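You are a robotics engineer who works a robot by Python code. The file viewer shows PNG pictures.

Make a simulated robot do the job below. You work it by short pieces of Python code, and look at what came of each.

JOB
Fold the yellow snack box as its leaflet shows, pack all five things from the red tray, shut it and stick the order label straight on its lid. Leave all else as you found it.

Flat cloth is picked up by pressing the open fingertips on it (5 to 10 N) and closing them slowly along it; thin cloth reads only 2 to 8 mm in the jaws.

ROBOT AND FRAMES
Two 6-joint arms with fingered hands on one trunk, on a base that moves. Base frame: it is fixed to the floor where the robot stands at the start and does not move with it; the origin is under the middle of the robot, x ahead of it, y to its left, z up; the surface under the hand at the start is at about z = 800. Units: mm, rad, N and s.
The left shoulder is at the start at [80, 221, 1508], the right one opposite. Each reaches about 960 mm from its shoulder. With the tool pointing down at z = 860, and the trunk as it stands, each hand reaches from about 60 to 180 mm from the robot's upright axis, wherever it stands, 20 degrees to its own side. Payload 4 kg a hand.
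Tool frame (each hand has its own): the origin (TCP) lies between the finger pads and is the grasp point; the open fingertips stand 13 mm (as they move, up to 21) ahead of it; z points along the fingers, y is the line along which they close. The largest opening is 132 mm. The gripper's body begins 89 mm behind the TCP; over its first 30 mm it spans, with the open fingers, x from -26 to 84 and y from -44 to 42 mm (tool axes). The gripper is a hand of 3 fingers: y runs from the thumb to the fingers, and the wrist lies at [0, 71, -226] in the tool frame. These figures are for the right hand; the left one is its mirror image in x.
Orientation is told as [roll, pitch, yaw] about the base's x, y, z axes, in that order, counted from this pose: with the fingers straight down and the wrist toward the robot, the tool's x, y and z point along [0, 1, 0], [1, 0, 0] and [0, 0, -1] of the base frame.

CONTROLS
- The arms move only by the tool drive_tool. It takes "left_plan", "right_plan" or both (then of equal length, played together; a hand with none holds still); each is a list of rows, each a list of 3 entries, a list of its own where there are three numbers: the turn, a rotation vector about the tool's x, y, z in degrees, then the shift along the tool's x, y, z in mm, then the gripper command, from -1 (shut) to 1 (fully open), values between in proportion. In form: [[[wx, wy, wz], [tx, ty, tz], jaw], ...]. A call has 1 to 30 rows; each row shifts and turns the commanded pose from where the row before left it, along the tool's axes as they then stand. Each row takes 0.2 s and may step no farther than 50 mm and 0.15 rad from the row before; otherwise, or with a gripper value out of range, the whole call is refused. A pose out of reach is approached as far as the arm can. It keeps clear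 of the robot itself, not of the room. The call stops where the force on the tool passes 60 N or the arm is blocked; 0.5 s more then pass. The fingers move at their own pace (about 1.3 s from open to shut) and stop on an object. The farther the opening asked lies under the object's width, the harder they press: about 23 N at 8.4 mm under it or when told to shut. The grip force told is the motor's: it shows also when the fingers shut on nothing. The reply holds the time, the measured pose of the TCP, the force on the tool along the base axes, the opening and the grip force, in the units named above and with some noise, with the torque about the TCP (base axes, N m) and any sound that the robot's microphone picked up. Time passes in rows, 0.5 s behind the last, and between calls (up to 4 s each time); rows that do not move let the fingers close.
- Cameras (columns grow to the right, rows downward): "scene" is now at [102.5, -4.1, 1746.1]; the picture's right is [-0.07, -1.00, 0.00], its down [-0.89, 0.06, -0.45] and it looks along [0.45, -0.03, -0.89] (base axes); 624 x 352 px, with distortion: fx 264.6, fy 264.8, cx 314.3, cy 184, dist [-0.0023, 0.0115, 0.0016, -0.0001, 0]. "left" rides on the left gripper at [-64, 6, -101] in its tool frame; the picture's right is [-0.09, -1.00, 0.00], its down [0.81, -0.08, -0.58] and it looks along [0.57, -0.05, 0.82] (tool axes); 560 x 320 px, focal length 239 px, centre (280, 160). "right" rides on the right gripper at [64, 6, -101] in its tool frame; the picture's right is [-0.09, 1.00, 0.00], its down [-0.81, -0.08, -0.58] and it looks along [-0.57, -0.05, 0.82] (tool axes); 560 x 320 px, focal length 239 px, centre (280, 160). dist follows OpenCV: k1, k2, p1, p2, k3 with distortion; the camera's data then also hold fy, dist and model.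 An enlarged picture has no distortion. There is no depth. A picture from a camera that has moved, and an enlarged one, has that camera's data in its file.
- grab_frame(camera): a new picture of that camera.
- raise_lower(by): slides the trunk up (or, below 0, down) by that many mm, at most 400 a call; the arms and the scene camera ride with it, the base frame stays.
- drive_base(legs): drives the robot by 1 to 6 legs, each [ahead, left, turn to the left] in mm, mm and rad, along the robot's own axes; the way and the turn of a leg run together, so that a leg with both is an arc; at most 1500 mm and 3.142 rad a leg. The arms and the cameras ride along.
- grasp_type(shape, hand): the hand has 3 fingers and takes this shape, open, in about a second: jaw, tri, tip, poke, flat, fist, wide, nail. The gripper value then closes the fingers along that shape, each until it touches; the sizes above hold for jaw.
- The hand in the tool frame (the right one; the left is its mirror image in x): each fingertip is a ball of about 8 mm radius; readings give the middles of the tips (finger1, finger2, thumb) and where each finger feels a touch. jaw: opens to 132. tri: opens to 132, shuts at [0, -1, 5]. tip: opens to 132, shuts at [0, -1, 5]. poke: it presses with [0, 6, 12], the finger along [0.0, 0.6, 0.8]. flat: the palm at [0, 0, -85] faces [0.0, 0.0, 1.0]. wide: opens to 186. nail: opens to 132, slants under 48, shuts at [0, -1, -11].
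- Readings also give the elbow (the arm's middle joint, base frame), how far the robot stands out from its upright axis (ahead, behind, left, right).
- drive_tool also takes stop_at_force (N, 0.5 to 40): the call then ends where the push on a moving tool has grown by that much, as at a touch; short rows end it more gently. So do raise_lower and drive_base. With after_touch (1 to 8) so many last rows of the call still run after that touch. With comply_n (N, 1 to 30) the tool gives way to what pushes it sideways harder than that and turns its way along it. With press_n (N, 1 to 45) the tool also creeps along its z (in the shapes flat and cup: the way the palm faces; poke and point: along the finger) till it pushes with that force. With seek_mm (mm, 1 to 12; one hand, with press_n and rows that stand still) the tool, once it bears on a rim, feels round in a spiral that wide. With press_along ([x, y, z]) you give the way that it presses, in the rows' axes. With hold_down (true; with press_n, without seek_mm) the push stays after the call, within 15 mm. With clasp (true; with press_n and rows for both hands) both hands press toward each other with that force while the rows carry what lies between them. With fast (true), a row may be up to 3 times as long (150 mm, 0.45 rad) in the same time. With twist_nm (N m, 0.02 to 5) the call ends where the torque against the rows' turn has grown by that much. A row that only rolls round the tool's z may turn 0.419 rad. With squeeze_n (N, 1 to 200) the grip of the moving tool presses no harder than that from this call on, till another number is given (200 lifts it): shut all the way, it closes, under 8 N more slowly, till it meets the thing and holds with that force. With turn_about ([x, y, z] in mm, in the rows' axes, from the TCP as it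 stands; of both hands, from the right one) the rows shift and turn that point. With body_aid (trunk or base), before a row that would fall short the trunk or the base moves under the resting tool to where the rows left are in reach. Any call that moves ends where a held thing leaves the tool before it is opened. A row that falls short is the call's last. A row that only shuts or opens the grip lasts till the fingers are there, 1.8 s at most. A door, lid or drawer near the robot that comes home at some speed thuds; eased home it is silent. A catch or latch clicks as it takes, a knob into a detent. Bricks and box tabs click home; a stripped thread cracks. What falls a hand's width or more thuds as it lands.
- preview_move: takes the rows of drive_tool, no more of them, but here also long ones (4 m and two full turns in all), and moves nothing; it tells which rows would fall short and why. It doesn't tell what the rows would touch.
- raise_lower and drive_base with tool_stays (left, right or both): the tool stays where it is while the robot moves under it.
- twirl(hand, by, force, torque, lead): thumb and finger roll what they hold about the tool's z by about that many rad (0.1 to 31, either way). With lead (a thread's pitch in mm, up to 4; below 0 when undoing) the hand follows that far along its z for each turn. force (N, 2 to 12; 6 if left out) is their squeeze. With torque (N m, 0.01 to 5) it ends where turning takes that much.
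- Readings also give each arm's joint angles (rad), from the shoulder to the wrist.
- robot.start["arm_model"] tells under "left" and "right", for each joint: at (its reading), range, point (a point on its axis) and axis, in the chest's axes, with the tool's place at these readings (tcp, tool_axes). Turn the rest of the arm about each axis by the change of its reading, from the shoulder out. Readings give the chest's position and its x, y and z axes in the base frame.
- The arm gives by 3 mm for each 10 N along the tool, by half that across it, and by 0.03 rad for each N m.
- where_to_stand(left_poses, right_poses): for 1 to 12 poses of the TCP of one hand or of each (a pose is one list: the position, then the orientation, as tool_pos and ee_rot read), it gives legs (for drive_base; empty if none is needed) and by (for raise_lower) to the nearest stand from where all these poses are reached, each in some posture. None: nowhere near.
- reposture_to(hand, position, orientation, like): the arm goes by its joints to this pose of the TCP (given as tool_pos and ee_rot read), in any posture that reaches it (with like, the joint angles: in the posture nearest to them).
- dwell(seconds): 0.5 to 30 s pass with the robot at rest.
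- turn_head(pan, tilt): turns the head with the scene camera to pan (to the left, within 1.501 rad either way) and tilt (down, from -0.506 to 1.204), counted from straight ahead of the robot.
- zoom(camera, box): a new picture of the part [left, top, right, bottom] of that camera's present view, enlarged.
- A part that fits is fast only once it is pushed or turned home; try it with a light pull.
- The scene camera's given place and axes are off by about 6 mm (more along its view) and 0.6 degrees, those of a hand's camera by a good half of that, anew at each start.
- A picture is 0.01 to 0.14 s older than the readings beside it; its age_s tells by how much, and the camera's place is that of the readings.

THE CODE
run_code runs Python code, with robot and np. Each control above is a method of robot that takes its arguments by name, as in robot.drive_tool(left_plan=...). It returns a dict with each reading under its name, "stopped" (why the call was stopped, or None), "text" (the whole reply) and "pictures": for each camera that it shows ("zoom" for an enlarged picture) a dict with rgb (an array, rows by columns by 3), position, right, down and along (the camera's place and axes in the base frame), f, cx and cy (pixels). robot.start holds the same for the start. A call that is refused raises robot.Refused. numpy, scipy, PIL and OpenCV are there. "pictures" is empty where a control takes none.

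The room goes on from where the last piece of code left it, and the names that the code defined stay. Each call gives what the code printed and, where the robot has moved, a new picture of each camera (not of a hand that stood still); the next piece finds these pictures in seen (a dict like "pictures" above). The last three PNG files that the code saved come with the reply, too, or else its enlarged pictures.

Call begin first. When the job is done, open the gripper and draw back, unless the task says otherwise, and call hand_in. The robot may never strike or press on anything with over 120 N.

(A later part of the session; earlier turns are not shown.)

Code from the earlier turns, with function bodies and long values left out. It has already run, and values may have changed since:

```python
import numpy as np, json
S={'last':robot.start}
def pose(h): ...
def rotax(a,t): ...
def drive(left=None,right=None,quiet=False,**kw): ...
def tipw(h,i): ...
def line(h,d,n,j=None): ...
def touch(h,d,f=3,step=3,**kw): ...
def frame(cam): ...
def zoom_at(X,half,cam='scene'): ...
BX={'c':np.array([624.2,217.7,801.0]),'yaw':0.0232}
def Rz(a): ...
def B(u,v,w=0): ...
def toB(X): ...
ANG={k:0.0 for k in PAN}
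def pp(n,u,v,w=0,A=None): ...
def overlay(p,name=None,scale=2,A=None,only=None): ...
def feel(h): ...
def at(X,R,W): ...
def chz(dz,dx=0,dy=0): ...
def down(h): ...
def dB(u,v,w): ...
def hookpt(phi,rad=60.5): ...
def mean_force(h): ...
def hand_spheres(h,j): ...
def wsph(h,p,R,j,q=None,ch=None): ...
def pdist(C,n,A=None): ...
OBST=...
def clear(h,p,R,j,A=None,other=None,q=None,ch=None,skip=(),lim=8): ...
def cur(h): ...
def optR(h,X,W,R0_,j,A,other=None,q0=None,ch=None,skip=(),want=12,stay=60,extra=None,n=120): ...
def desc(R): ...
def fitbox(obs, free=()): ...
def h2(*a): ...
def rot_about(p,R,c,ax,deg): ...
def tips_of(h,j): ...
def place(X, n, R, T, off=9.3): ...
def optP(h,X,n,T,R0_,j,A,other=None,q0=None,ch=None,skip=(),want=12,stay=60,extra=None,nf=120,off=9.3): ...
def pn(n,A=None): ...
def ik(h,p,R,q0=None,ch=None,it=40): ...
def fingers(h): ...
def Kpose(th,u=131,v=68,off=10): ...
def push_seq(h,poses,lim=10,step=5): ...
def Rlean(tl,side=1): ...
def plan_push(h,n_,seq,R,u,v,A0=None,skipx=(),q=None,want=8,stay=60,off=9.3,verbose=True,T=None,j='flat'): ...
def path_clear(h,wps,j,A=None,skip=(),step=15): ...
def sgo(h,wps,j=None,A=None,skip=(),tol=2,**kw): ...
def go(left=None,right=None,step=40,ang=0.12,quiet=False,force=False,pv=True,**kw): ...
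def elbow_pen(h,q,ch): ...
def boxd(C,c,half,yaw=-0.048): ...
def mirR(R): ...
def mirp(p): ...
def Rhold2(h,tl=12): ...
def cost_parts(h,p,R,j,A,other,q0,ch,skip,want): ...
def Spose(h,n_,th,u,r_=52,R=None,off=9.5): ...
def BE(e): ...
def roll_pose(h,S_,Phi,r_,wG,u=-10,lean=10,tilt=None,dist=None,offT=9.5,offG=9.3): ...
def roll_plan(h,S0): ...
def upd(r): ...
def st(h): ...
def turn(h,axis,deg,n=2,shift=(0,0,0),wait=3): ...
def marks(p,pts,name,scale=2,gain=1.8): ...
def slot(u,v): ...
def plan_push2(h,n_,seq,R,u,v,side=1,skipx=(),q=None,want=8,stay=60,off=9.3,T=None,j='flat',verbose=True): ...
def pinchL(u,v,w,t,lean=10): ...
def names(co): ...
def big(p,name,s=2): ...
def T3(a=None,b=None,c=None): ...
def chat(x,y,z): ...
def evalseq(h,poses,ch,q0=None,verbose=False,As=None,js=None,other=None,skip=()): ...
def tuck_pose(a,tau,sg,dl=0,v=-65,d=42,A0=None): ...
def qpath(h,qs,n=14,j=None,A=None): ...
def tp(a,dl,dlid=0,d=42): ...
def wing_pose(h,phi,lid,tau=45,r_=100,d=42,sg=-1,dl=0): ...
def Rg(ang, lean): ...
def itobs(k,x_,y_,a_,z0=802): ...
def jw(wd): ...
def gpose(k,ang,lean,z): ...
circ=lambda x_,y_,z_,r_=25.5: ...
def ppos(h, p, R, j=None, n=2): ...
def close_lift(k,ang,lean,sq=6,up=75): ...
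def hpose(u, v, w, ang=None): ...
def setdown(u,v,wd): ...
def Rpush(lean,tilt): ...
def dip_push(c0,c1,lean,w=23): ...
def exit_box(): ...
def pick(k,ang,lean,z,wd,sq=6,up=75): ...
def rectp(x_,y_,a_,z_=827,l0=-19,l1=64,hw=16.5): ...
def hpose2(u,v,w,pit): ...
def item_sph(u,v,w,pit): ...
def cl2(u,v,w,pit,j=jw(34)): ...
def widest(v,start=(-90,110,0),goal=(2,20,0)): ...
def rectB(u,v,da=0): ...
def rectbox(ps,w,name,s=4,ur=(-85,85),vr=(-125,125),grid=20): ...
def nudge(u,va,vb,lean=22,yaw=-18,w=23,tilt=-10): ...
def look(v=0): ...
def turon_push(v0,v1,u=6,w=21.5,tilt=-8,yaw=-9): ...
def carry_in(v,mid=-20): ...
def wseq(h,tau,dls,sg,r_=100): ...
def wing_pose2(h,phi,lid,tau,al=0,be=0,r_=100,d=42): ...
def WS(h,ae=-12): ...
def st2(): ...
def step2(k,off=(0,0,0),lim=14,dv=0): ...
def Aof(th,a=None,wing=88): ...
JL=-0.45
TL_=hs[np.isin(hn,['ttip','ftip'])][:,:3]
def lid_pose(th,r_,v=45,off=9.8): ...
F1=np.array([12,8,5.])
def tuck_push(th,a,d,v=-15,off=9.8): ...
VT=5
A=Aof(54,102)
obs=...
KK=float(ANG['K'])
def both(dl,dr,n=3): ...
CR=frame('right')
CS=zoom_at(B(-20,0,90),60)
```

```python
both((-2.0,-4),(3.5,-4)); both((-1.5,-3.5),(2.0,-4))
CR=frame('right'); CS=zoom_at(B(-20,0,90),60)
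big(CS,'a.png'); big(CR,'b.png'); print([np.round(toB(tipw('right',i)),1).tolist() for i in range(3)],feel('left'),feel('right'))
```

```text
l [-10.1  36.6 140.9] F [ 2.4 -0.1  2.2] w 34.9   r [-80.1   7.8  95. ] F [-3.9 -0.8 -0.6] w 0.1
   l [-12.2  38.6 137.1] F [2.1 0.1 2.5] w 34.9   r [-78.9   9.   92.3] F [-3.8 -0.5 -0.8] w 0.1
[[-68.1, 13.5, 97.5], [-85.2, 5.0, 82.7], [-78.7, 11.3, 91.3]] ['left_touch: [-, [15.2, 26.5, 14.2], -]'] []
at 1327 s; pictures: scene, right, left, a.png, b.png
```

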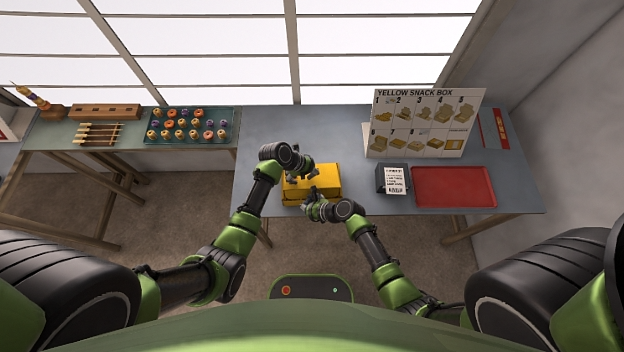

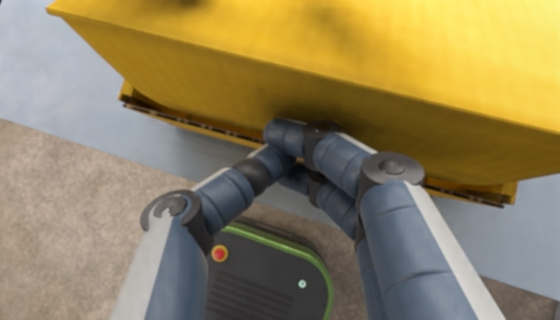

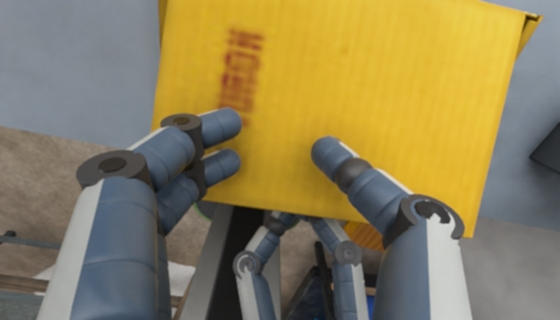

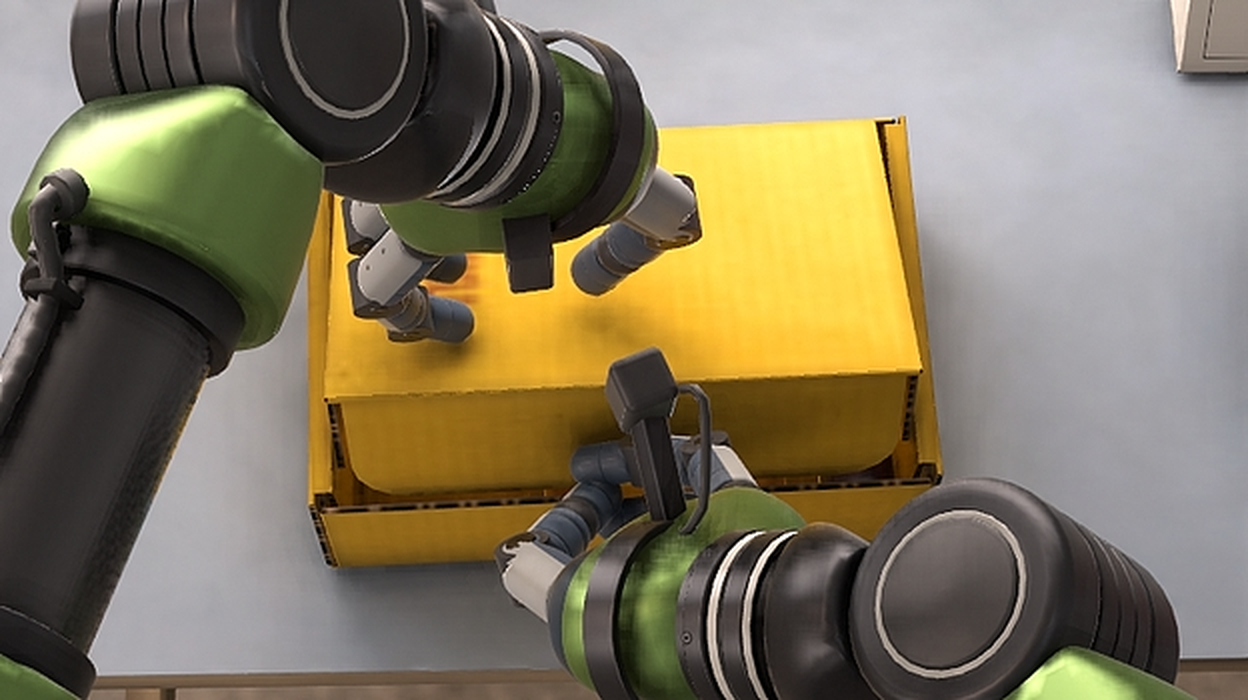

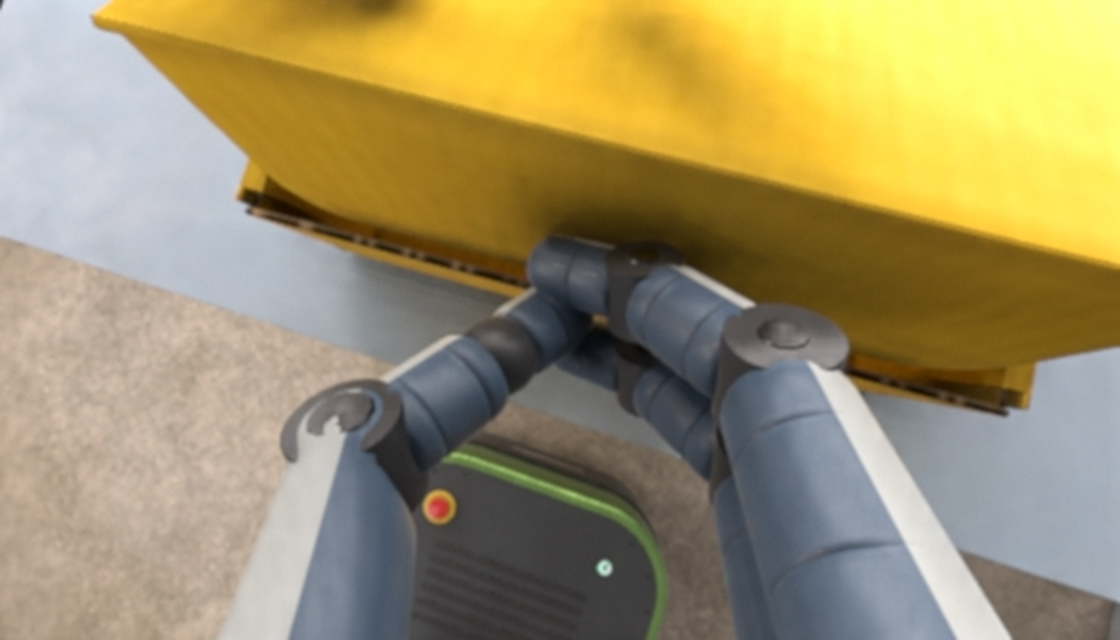

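```python
both((-1.5,-4),(1.0,-3)); both((-1.5,-4.5),(0.0,-2.5))
CR=frame('right'); CS=zoom_at(B(-20,0,90),60)
big(CS,'a.png'); big(CR,'b.png'); print([np.round(toB(tipw('right',i)),1).tolist() for i in range(3)],feel('left'),feel('right'))
```

```text
l [-12.7  38.2 132.8] F [ 1.7 -0.4  3.4] w 34.9   r [-77.7   7.   88.3] F [-2.9 -0.5 -0.6] w 0.1
   l [-16.2  37.1 129. ] F [ 1.4 -0.1  2.4] w 35.2   r [-76.6   7.4  85.8] F [-3.  -0.7 -0.3] w 0.1
[[-65.9, 11.9, 91.0], [-82.9, 3.4, 76.2], [-76.4, 9.7, 84.8]] ['left_touch: [-, [16.5, 25.5, 13.8], -]'] []
at 1330 s; pictures: scene, right, left, a.png, b.png
```

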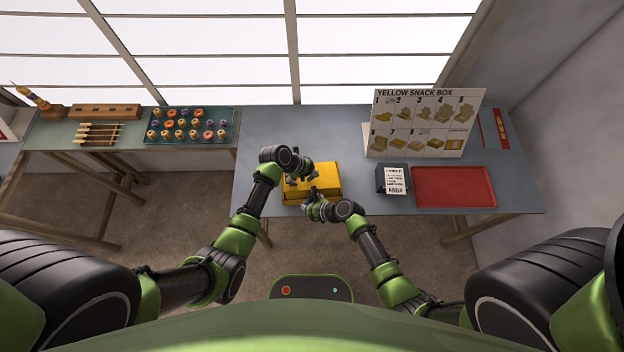

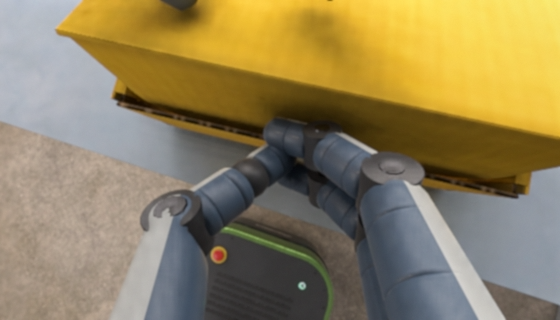

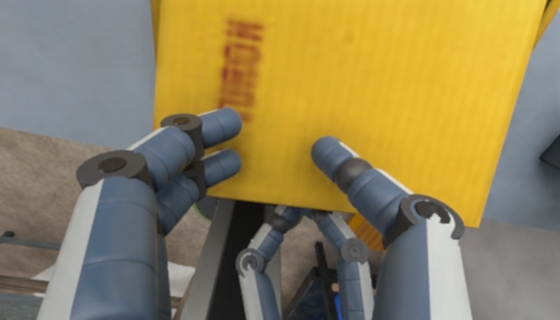

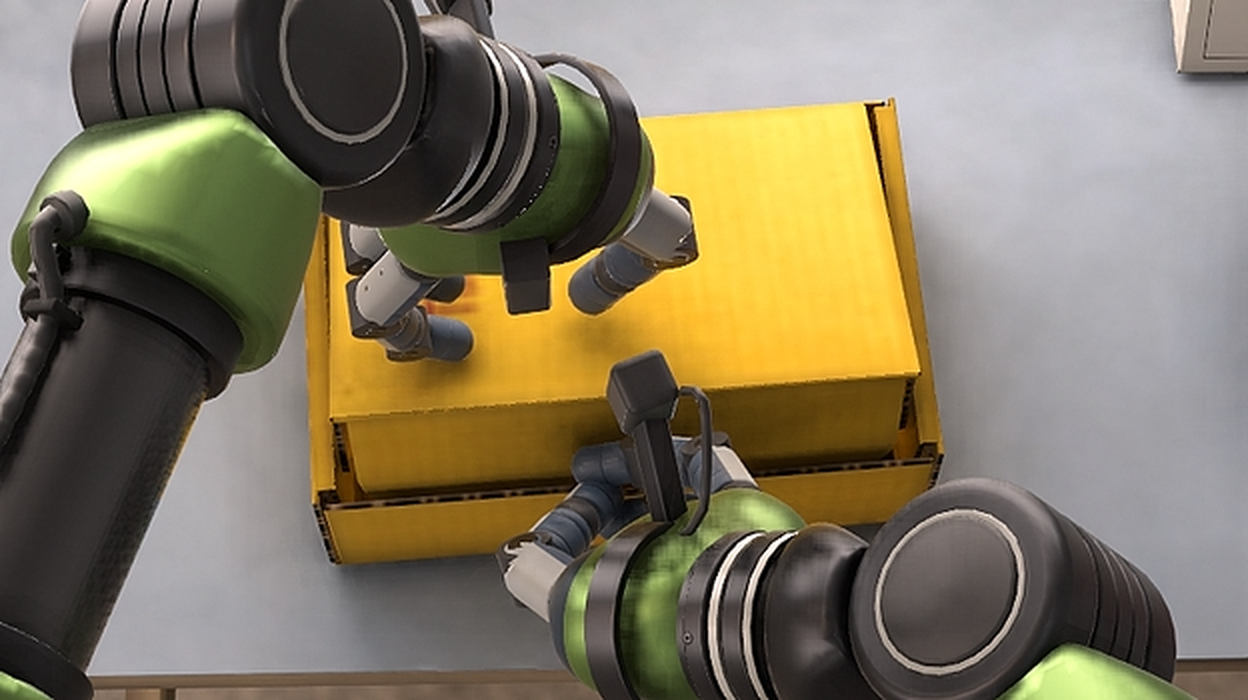

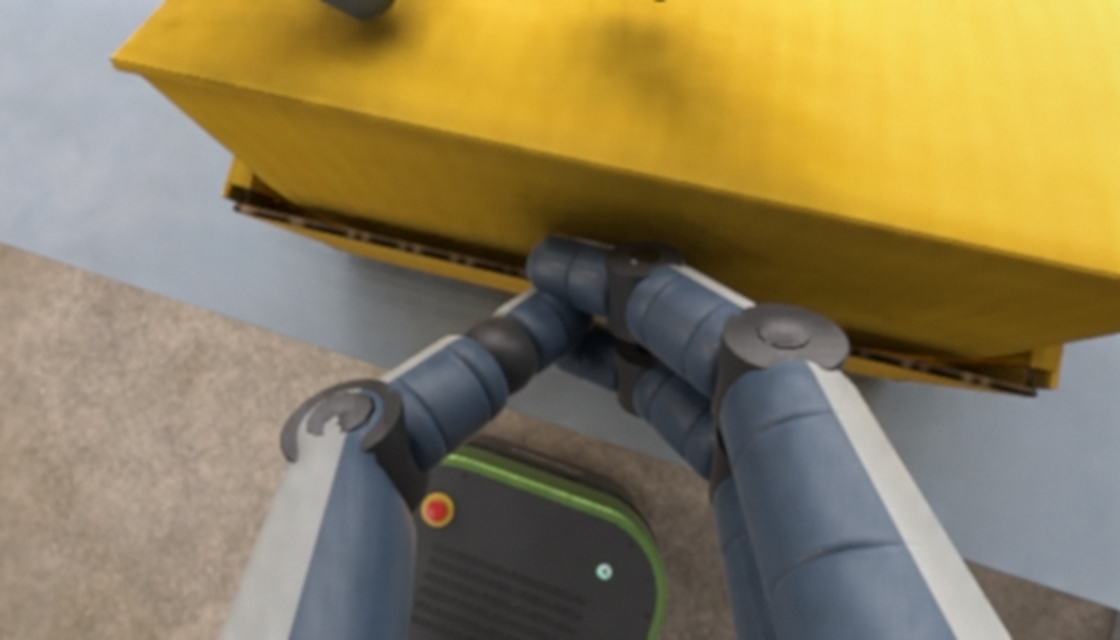

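```python
both((-1.5,-5),(-2,0)); both((-1.5,-6),(-4,1)); both((-1,-4),(-25,5))
r=drive(right=line('right',dB(-25,-60,25),6),quiet=True)
CR=frame('right'); CS=zoom_at(B(-20,0,90),60)
big(CS,'a.png'); big(CR,'b.png'); print([np.round(toB(tipw('left',i)),1).tolist() for i in range(3)],feel('left'),feel('right'))
```

```text
l [-16.7  39.  124.6] F [ 0.2 -0.9  3. ] w 33.9   r [-77.8   8.6  86.8] F [-0.6  0.1 -0.5] w 0.1
   l [-19.8  38.  117.9] F [0.2 0.6 2.3] w 34.9   r [-82.5   8.6  88.6] F [-0.2 -0.   0.2] w 0.1
   l [-19.6  37.6 116.2] F [1.4 2.  5.6] w 34.9   r [-107.4    9.    93.1] F [ 0.3  0.  -0. ] w 0.1
[[-11.5, 64.4, 111.3], [-34.0, 60.3, 110.3], [-16.0, 10.4, 111.9]] ['left_touch: [-, [15.8, 25.9, 13.6], -]'] []
at 1337 s; pictures: scene, right, left, a.png, b.png
```

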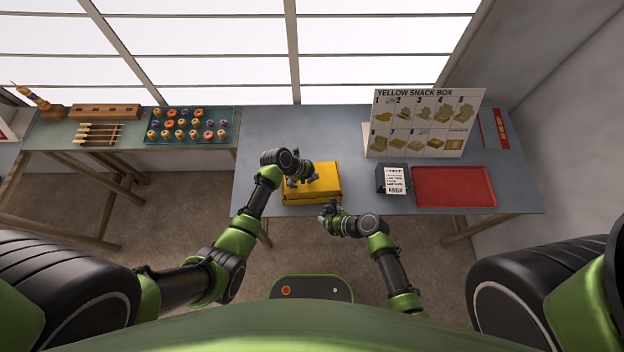

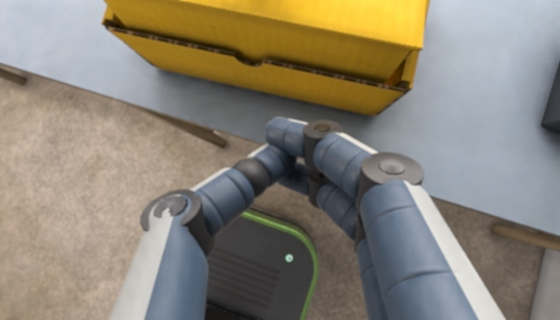

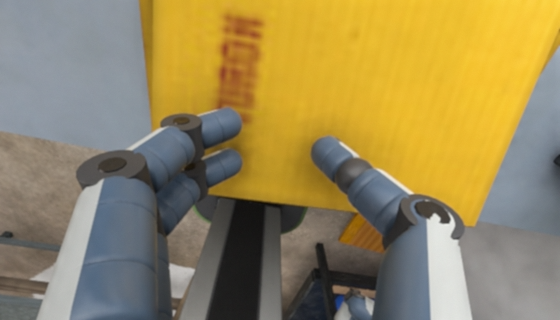

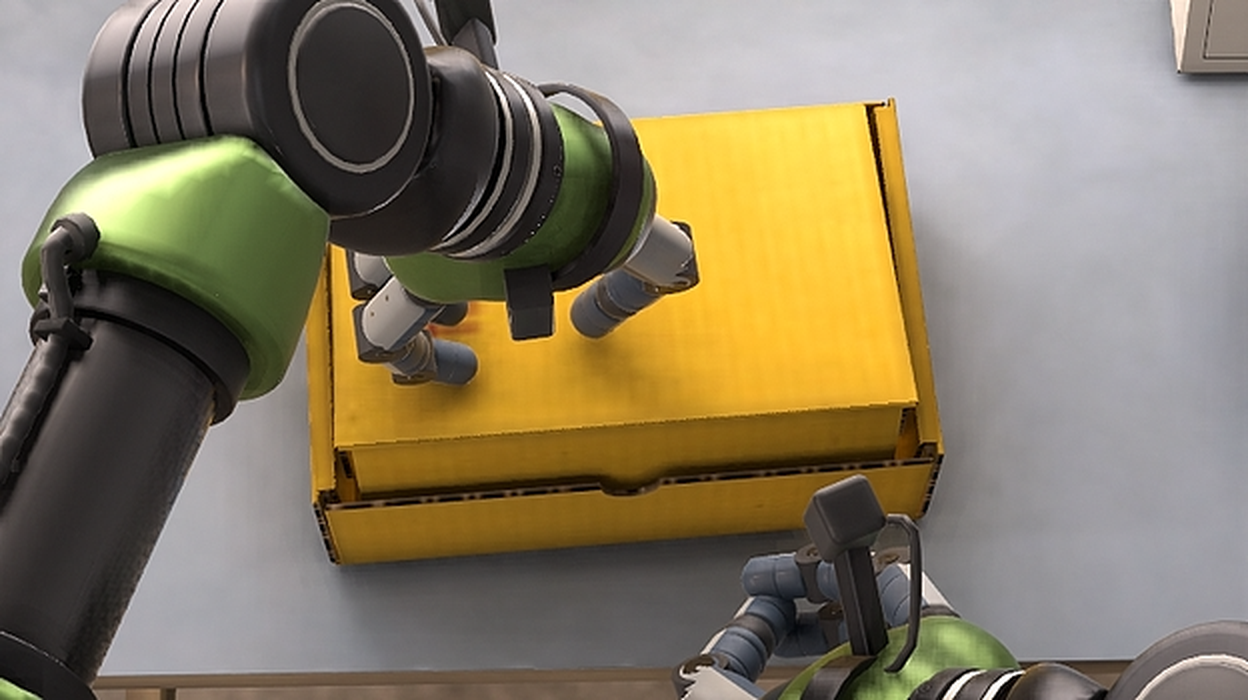

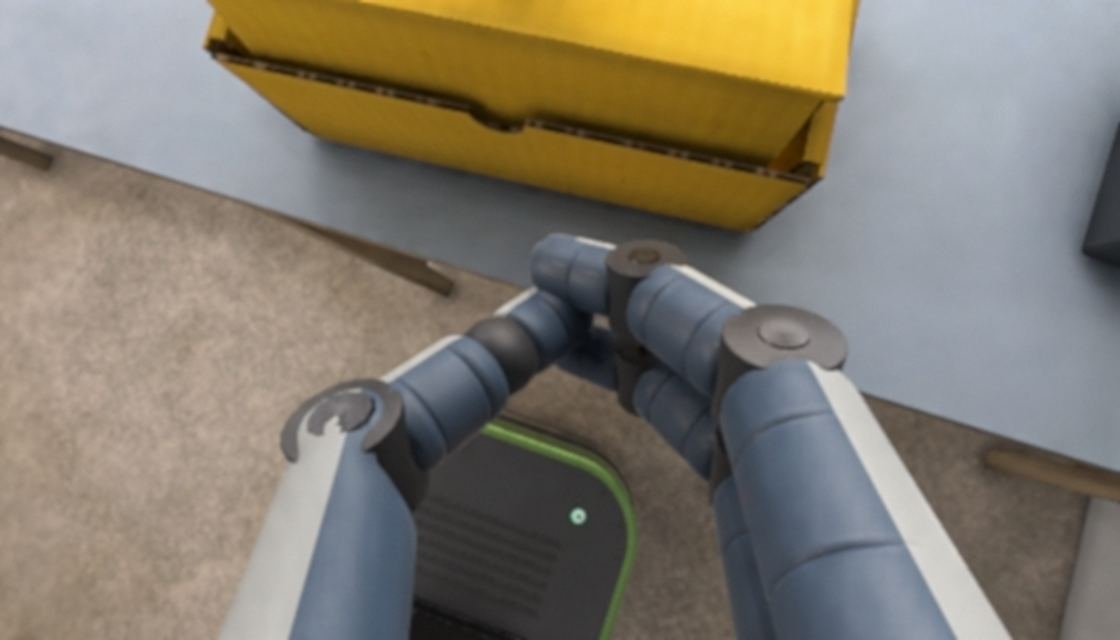

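```python
for k in range(12):
    r=drive(left=line('left',dB(-0.4,0,-3),2),quiet=True); r=upd(robot.dwell(seconds=0.5)); F=Rz(BX['yaw']).T@mean_force('left'); t=toB(tipw('left',1)); print(np.round(t,1),np.round(F,1))
    if F[2]>11 or t[2]<81: break
CR=frame('right'); CS=zoom_at(B(-20,0,90),60)
big(CS,'a.png'); big(CR,'b.png')
```

```text
[-33.1  60.9 108.1] [ 0.2  1.3 11.3]
at 1338 s; pictures: scene, a.png, b.png
```

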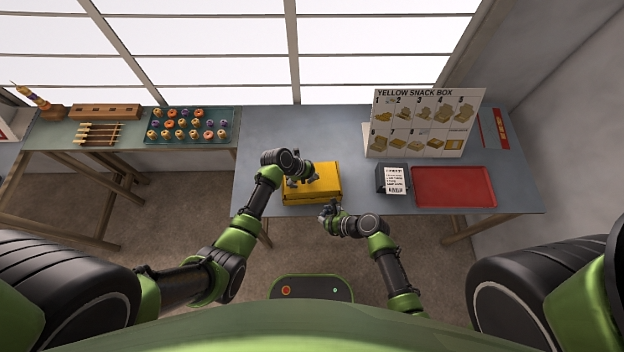

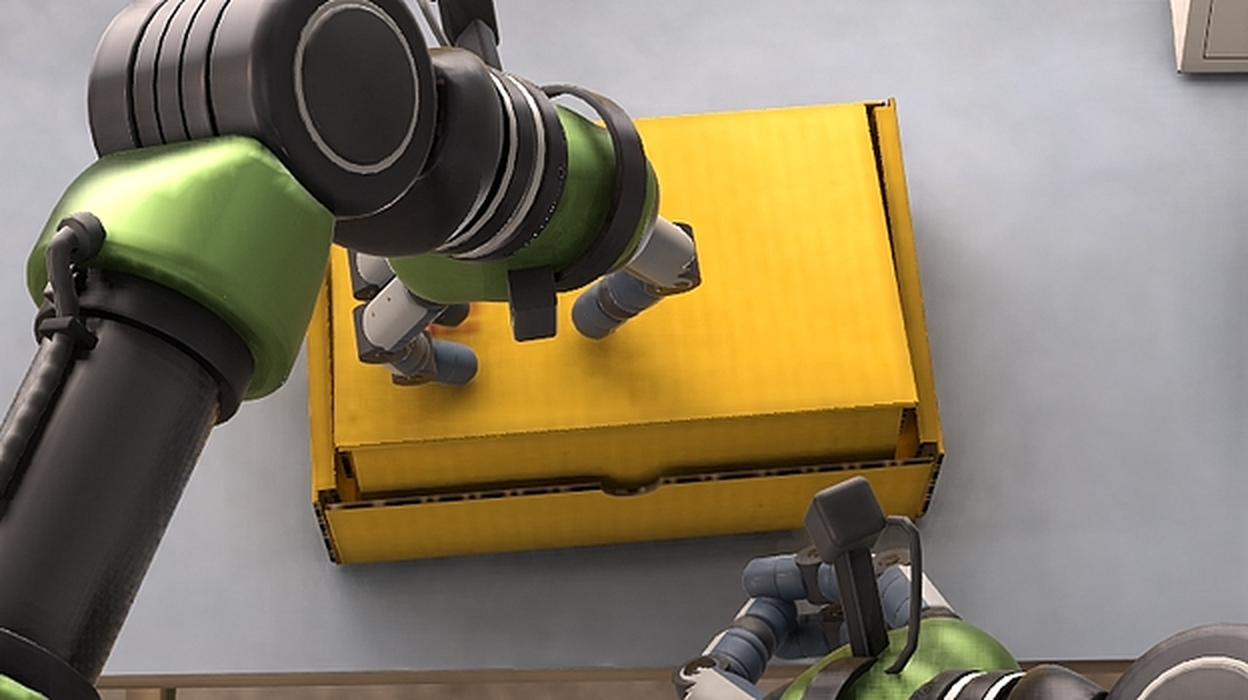

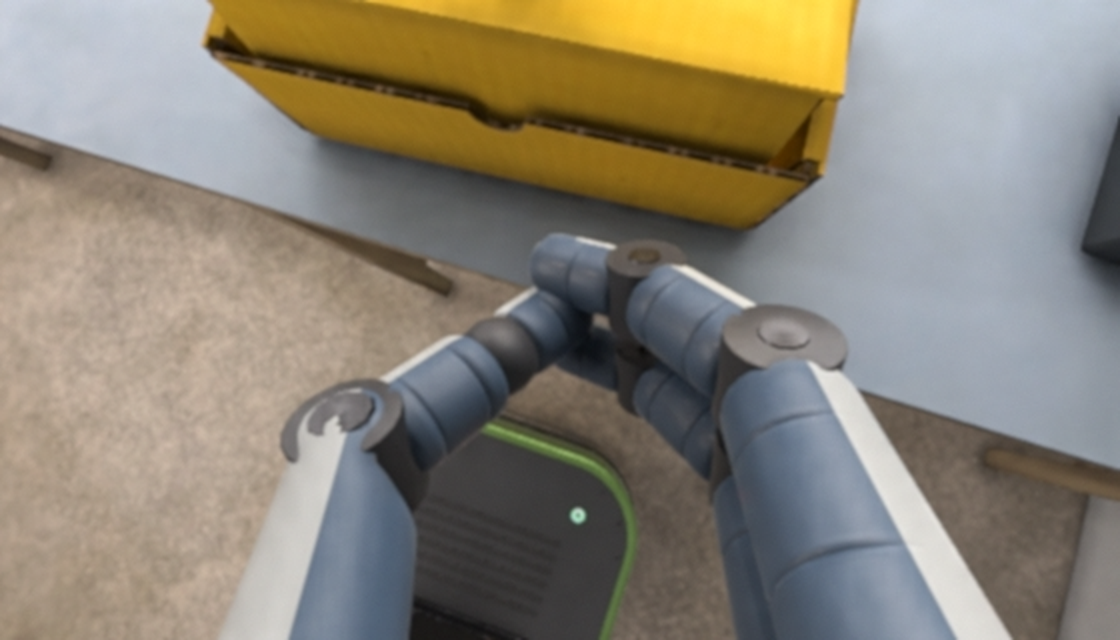

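```python
for k in range(6):
    r=drive(left=line('left',dB(0.8,0,5),2),quiet=True); r=upd(robot.dwell(seconds=0.5)); F=Rz(BX['yaw']).T@mean_force('left'); t=toB(tipw('left',1)); print(np.round(t,1),np.round(F,1),bool(feel('left')))
r=drive(left=line('left',dB(10,0,25),3),quiet=True)
CR=frame('right'); CS=zoom_at(B(-10,0,90),60)
big(CS,'a.png'); big(CR,'b.png')
```

```text
[-33.9  60.9 109.2] [ 0.1 -0.3  3.9] True
[-33.6  60.7 113.6] [-0.3 -0.2 -0.2] False
[-30.9  60.1 119. ] [ 0.2 -0.  -0.1] False
[-33.5  60.  122.2] [-0.1 -0.2 -0.2] False
[-31.9  60.8 127.4] [-0.2 -0.2  0. ] False
[-30.7  60.7 131.4] [ 0.4 -0.  -0.4] False
at 1347 s; pictures: scene, left, a.png, b.png
```

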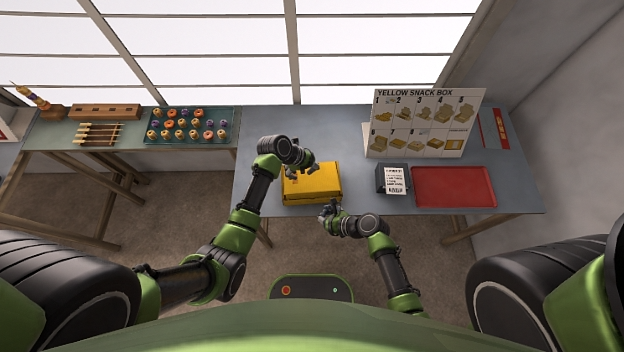

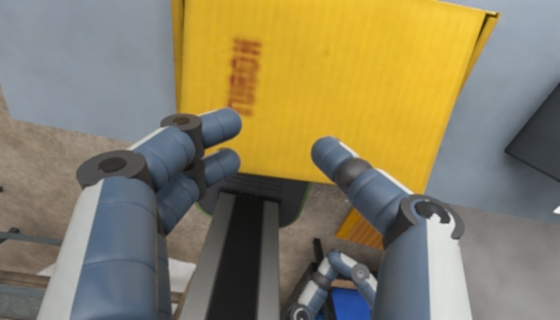

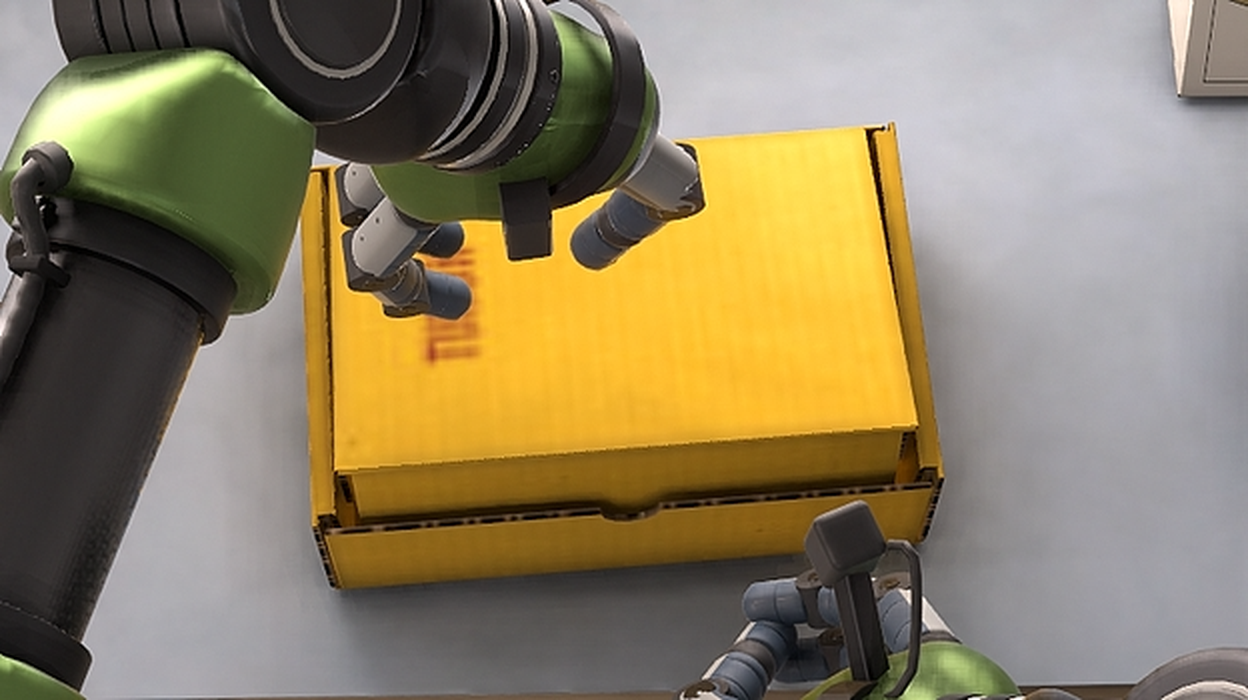

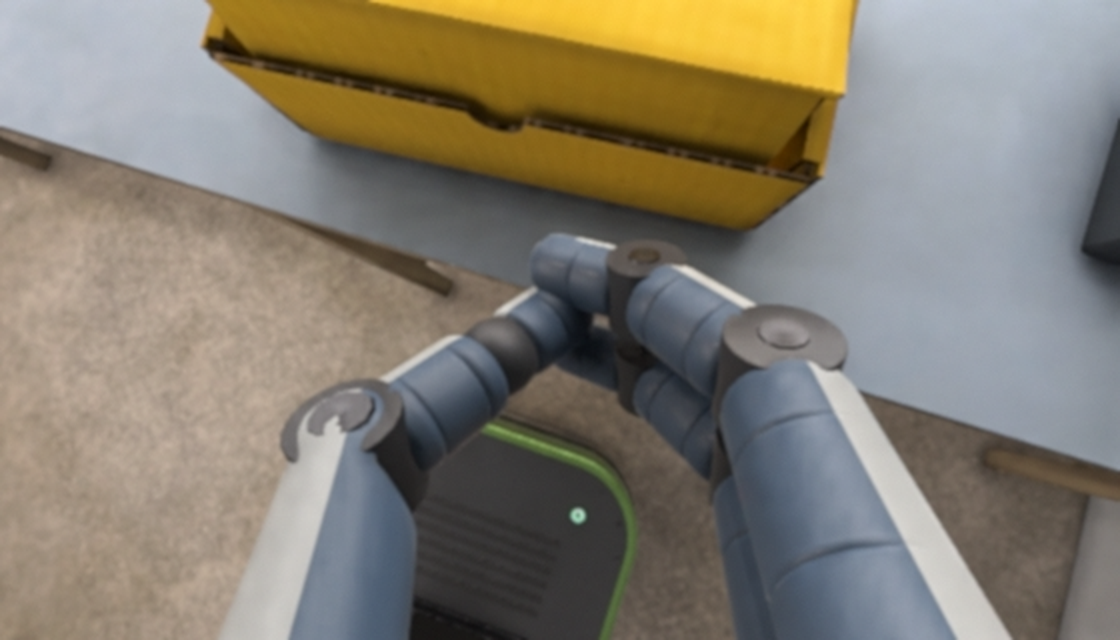

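```python
ANG.update(Aof(75,100,88))
obs=[(CS,'F',(-145,113),h2(324,531)),(CS,'F',(-145,-113),h2(933,485)),(CS,'base',(-74.5,113),h2(336,587)),
(CS,'K',(145,113),h2(316,170)),(CS,'K',(145,-113),h2(885,127)),(CS,'lid',(291,105),h2(337,470)),(CS,'lid',(291,-105),h2(915,428)),
(CR,'F',(-145,113),h2(216,55)),(CR,'F',(-145,-113),h2(814,183)),(CR,'base',(-74.5,-113),h2(750,228)),(CR,'lid',(291,-105),h2(841,97))]
fitbox(obs,('lid','K','F')); KK=float(ANG['K']); by_=np.degrees(BX['yaw'])
OBST['goods']=(B(7,-3,13),[63,100,13,Rz(BX['yaw'])])
overlay(CS,'a.png',only=['F','lid','tuck','K']); overlay(CR,'b.png',only=['F','lid','tuck'])
print('theta',ANG['lid']+KK-90,'tip',np.round(toB(pp('tuck',356,0)),1),'crease',np.round(toB(pp('lid',291,0)),1),'F top',np.round(toB(pp('F',-145,0)),1),'wing corner',np.round(toB(pp('dR',209,-167)),1))
```

```text
box [594.2 168.1] 0.0172 {'lid': np.float64(76.5), 'K': np.float64(90.3), 'F': np.float64(87.1)} err [1.9 0.7 3.9 1.1 0.5 1.7 1.6 1.1 2.9 3.7 0.6]
theta 76.80685476177155 tip [-71.6   0.   38.9] crease [-68.   -0.  103.8] F top [-78.1   0.   70.4] wing corner [  -2.3 -107.2   24.8]
at 1347 s; pictures: a.png, b.png
```

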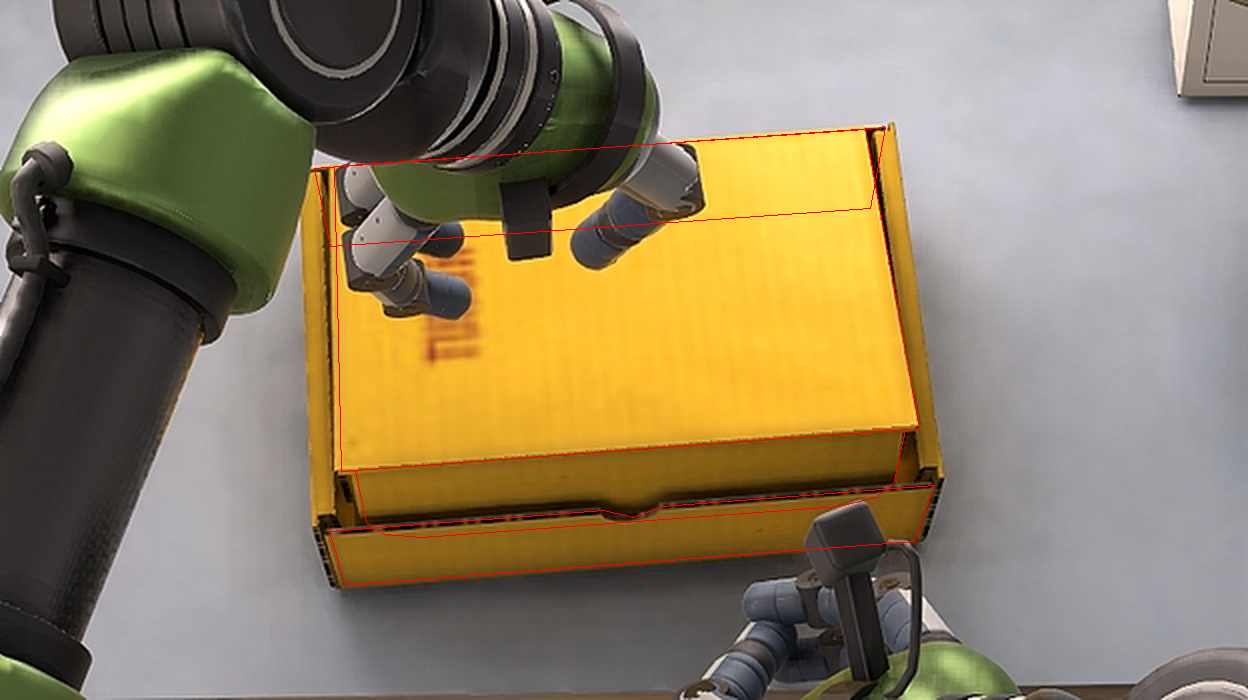

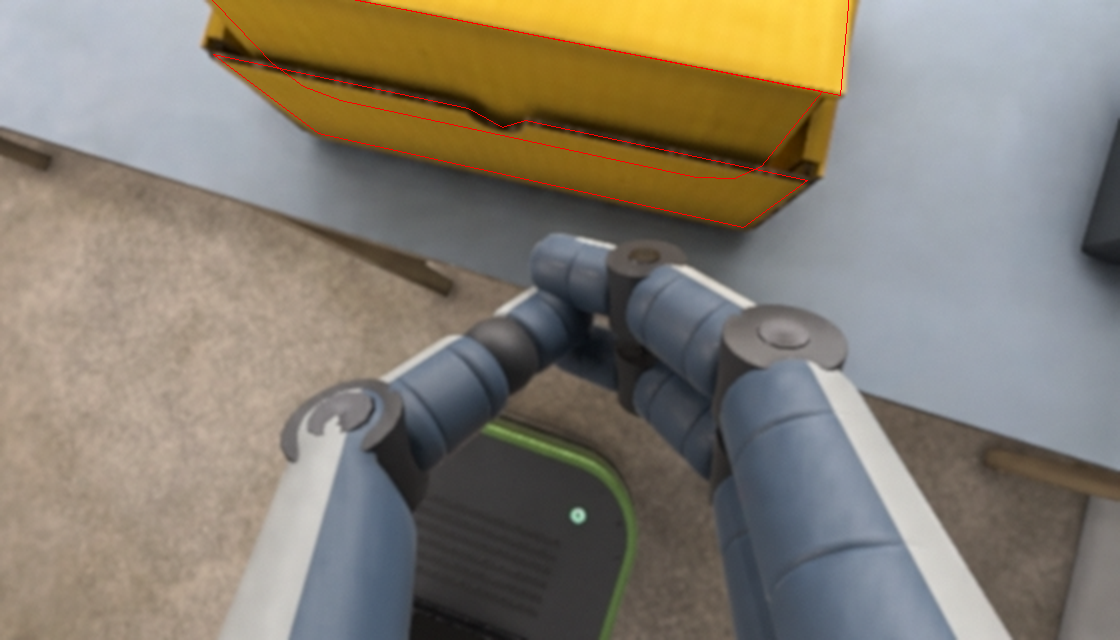

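```python
ANG['tuck']=98.5
RS=Rz(np.radians(-13))@Rhold2('left',3)
def stop_pose(off=10.2,w=56,v=5): return place(B(74.5,v,w),dB(1,0,0),RS,TL_,off),RS
RR=Rg(by_+22,40)
for dx in (50,80):
    ch=chz(-30,*dB(dx,0,0)[:2])
    print(evalseq('left',[(stop_pose(20,130)[0],RS),stop_pose(20),stop_pose()],ch,As=[ANG,ANG,Aof(37,100)],js=JL))
    TH_=(76.8,68,60,50,37); PR=[tuck_push(t,100,23,0) for t in TH_]
    print(evalseq('right',PR,ch,As=[Aof(t,100) for t in TH_],js=-1,skip=[('tuck',['ftip'])],other=wsph('left',*stop_pose(),JL)))
print([np.round(toB(p[0]+p[1]@F1),1).tolist() for p in PR])
```

```text
(0.59, 0.59, -1.14, 0.0, 0, array([-0.29,  0.43,  0.  ,  1.05,  0.7 , -1.37,  1.59]), array([-0.3 ,  0.5 ,  0.  ,  0.71,  0.76, -1.16,  1.41]), {'K': (-1.9, 't1'), 'lid': (-1.9, 't1')})
(0.62, 0.7, -0.97, 0.0, 0, array([-0.35, -0.33,  0.  ,  1.61,  1.01, -0.97,  0.72]), array([-0.31, -0.29,  0.  ,  1.86,  0.88, -1.18,  0.97]), {'F': (6.3, 'ftip'), 'lid': (7.0, 'f1'), 'tuck': (0.8, 'f1')})
(0.61, 0.62, -1.19, 0.0, 0, array([-0.32,  0.34,  0.  ,  1.19,  0.69, -1.39,  1.64]), array([-0.32,  0.38,  0.  ,  0.9 ,  0.74, -1.2 ,  1.48]), {'K': (-1.9, 't1'), 'lid': (-1.9, 't1')})
(0.57, 0.64, -0.92, 0.0, 0, array([-0.39, -0.4 ,  0.  ,  1.66,  1.02, -0.92,  0.72]), array([-0.34, -0.37,  0.  ,  1.92,  0.88, -1.14,  0.97]), {'F': (6.3, 'ftip'), 'lid': (7.0, 'f1'), 'tuck': (0.8, 'f1')})
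[[-79.1, -0.0, 81.4], [-75.6, 0.0, 104.7], [-69.4, -0.0, 125.2], [-57.7, 0.0, 149.3], [-36.6, -0.0, 177.0]]
at 1347 s; pictures: none, as the robot has not moved
```

```python
r=upd(robot.drive_base(legs=[[60,0,0]],tool_stays='both')); print(r['stopped'],r['robot x, y, heading'],np.round(toB(pose('left')[0])),np.round(toB(pose('right')[0])))
RS=Rz(np.radians(-13))@Rhold2('left',0)
pl,Rl=pose('left')
sgo('left',[(stop_pose(24,135)[0],RS),stop_pose(24,61)],j=JL,quiet=True); ppos('left',*stop_pose(24,61))
go(left=[stop_pose(12,61)],step=3,quiet=True); print(clear('left',*pose('left'),JL))
sgo('right',[tuck_push(76.8,98.5,23,0,off=40),tuck_push(76.8,98.5,23,0,off=16)],j=-1,step=15,quiet=True); ppos('right',*tuck_push(76.8,98.5,23,0,off=16))
st2(); print([np.round(toB(tipw('right',i)),1).tolist() for i in range(3)],[np.round(toB(tipw('left',i)),1).tolist() for i in range(3)])
r=touch('right',dB(14,0,0),4,1.0,quiet=True); print(r['stopped']); st2(); print(feel('left'),feel('right'))
big(zoom_at(B(0,0,80),70),'a.png')
```

```text
None [120.5, 201.4, -0.063] [-17.  34. 166.] [-150.  -44.  120.]
Traceback (most recent call last):
  File "code210", line 4, in <module>
    sgo('left',[(stop_pose(24,135)[0],RS),stop_pose(24,61)],j=JL,quiet=True); ppos('left',*stop_pose(24,61))
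    ~~~^^^^^^^^^^^^^^^^^^^^^^^^^^^^^^^^^^^^^^^^^^^^^^^^^^^^^^^^^^^^^^^^^^^^^
  File "code67", line 13, in sgo
    if w and min(v[0] for v in w.values())<tol: raise RuntimeError('not clear %s'%w)
                                                ^^^^^^^^^^^^^^^^^^^^^^^^^^^^^^^^^^^^
RuntimeError: not clear {'ik': (-5.5, '')}
at 1349 s; pictures: scene
```

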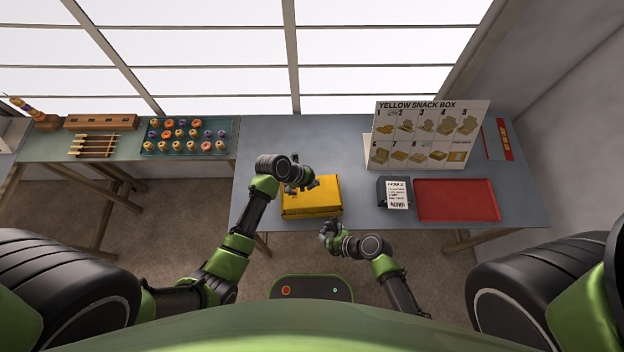

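```python
r=upd(robot.raise_lower(by=-40,tool_stays='both')); print(r['stopped'],r['chest position'])
sgo('left',[(stop_pose(24,135)[0],RS),stop_pose(24,61)],j=JL,quiet=True); ppos('left',*stop_pose(24,61))
go(left=[stop_pose(12,61)],step=3,quiet=True); print(clear('left',*pose('left'),JL))
sgo('right',[tuck_push(76.8,98.5,23,0,off=40),tuck_push(76.8,98.5,23,0,off=16)],j=-1,step=15,quiet=True); ppos('right',*tuck_push(76.8,98.5,23,0,off=16))
st2(); print([np.round(toB(tipw('right',i)),1).tolist() for i in range(3)],[np.round(toB(tipw('left',i)),1).tolist() for i in range(3)])
r=touch('right',dB(14,0,0),4,1.0,quiet=True); print(r['stopped']); st2(); print(feel('left'),feel('right'))
big(zoom_at(B(0,0,80),70),'a.png')
```

```text
None [122.9, 201.2, 1543.7]
(3.1, {'K': (3.1, 't2'), 'lid': (3.1, 't2')})
   l [93.3 -3.7 67.6] F [-0.2  0.   0. ] w 34.7   r [-98.7   3.6  79.3] F [-0.   0.  -0.4] w 0.1
[[-88.2, 8.1, 83.5], [-105.1, -0.4, 69.7], [-98.6, 5.8, 78.8]] [[110.2, 18.7, 61.5], [87.3, 23.6, 61.6], [86.6, -30.0, 63.5]]
None
   l [93.6 -3.6 67.7] F [1.9 0.2 0.1] w 35.2   r [-87.5   2.6  78.3] F [-3.4  0.1  0.6] w 0.1
['left_touch: [-, -, [8.4, -33.8, -5.0]]'] []
at 1363 s; pictures: scene, right, left, a.png
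```

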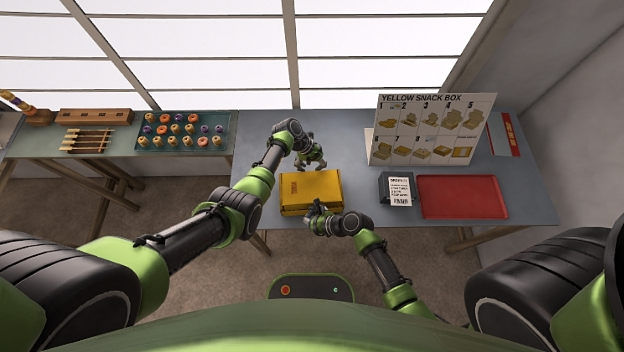

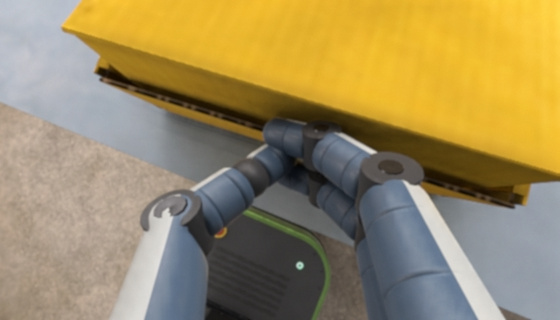

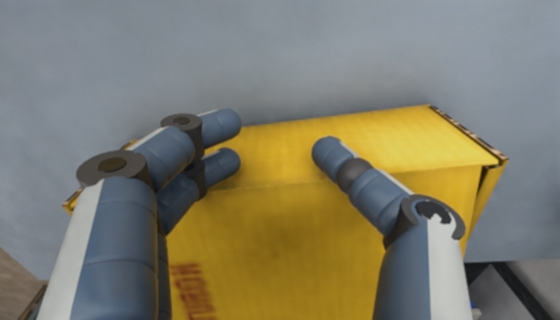

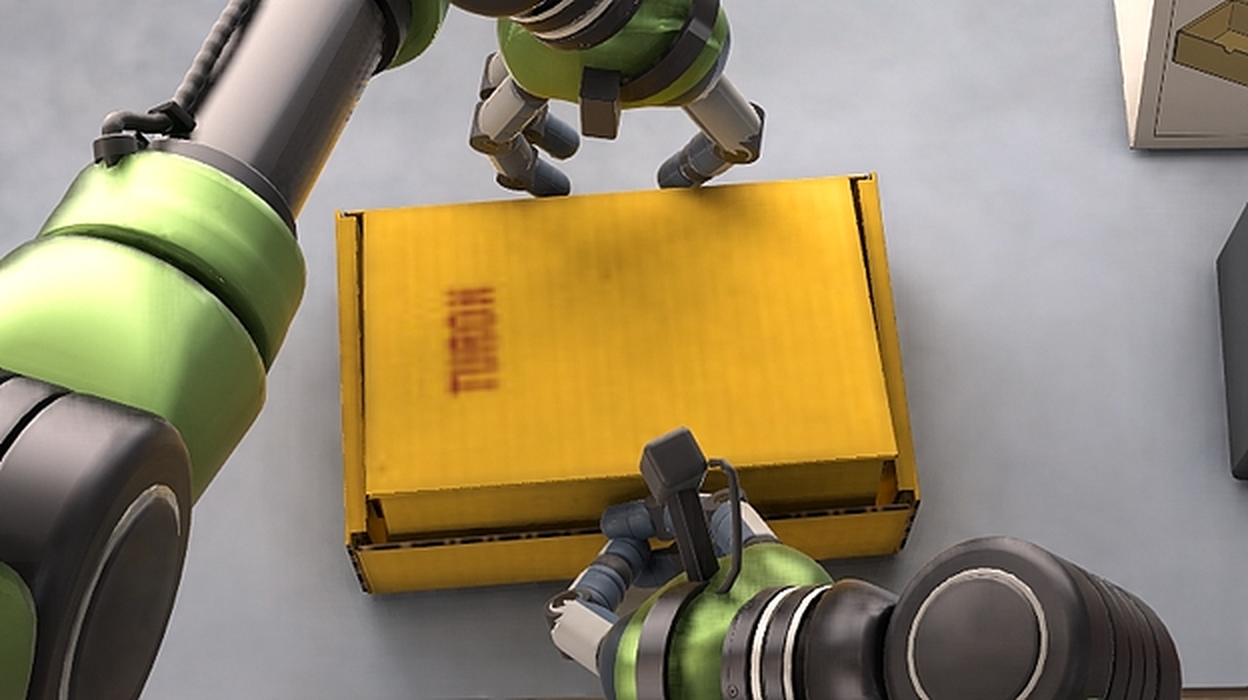

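```python
X=tipw('right',0); RR=Rg(by_+9,40)
drive(right=line('right',dB(-4,0,0),2),quiet=True)
X=B(-81,2,81.5); go(right=[(at(X,RR,F1),RR)],step=3,ang=0.05,quiet=True); print(S['last']['right_joint angles'])
def pa_(th): 
    a=np.radians(76.8-th); return (pose('right')[1].T@dB(np.cos(a),0,-np.sin(a))).tolist()
r=drive(right=line('right',[0,0,0],8),press_n=6,press_along=pa_(76.8),quiet=True); st2(); print(feel('left'),feel('right'),np.round(toB(tipw('right',0)),1))
def arc(t0,t1,n,F):
    H=B(76.5,0,70.5); X=tipw('right',0); d=rotax(dB(0,1,0),np.radians(t0-t1))@(X-H)-(X-H)
    r=drive(right=line('right',d,n)+line('right',[0,0,0],2),press_n=F,press_along=pa_((t0+t1)/2),quiet=True); st2(); print(feel('right'),np.round(toB(tipw('right',0)),1))
arc(76.8,71,6,6)
big(zoom_at(B(0,0,80),70),'a.png'); big(frame('right'),'b.png')
```

```text
[-0.579, -0.401, 0.0, 1.684, 0.874, -0.611, 1.084]
   l [93.  -4.7 66.3] F [ 3.1 -0.9 -0.1] w 35.0   r [-86.1   7.4  77.1] F [-4.5  1.1  0.7] w 0.1
['left_touch: [-, -, [7.1, -33.0, -3.9]]'] [] [-74.8  10.6  83.1]
   l [93.3 -4.7 66.5] F [ 3.7 -1.   0.7] w 34.9   r [-82.4   7.1  91.4] F [-4.   1.1  0.6] w 0.1
[] [-71.1  10.4  97.4]
at 1370 s; pictures: scene, right, a.png, b.png
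```

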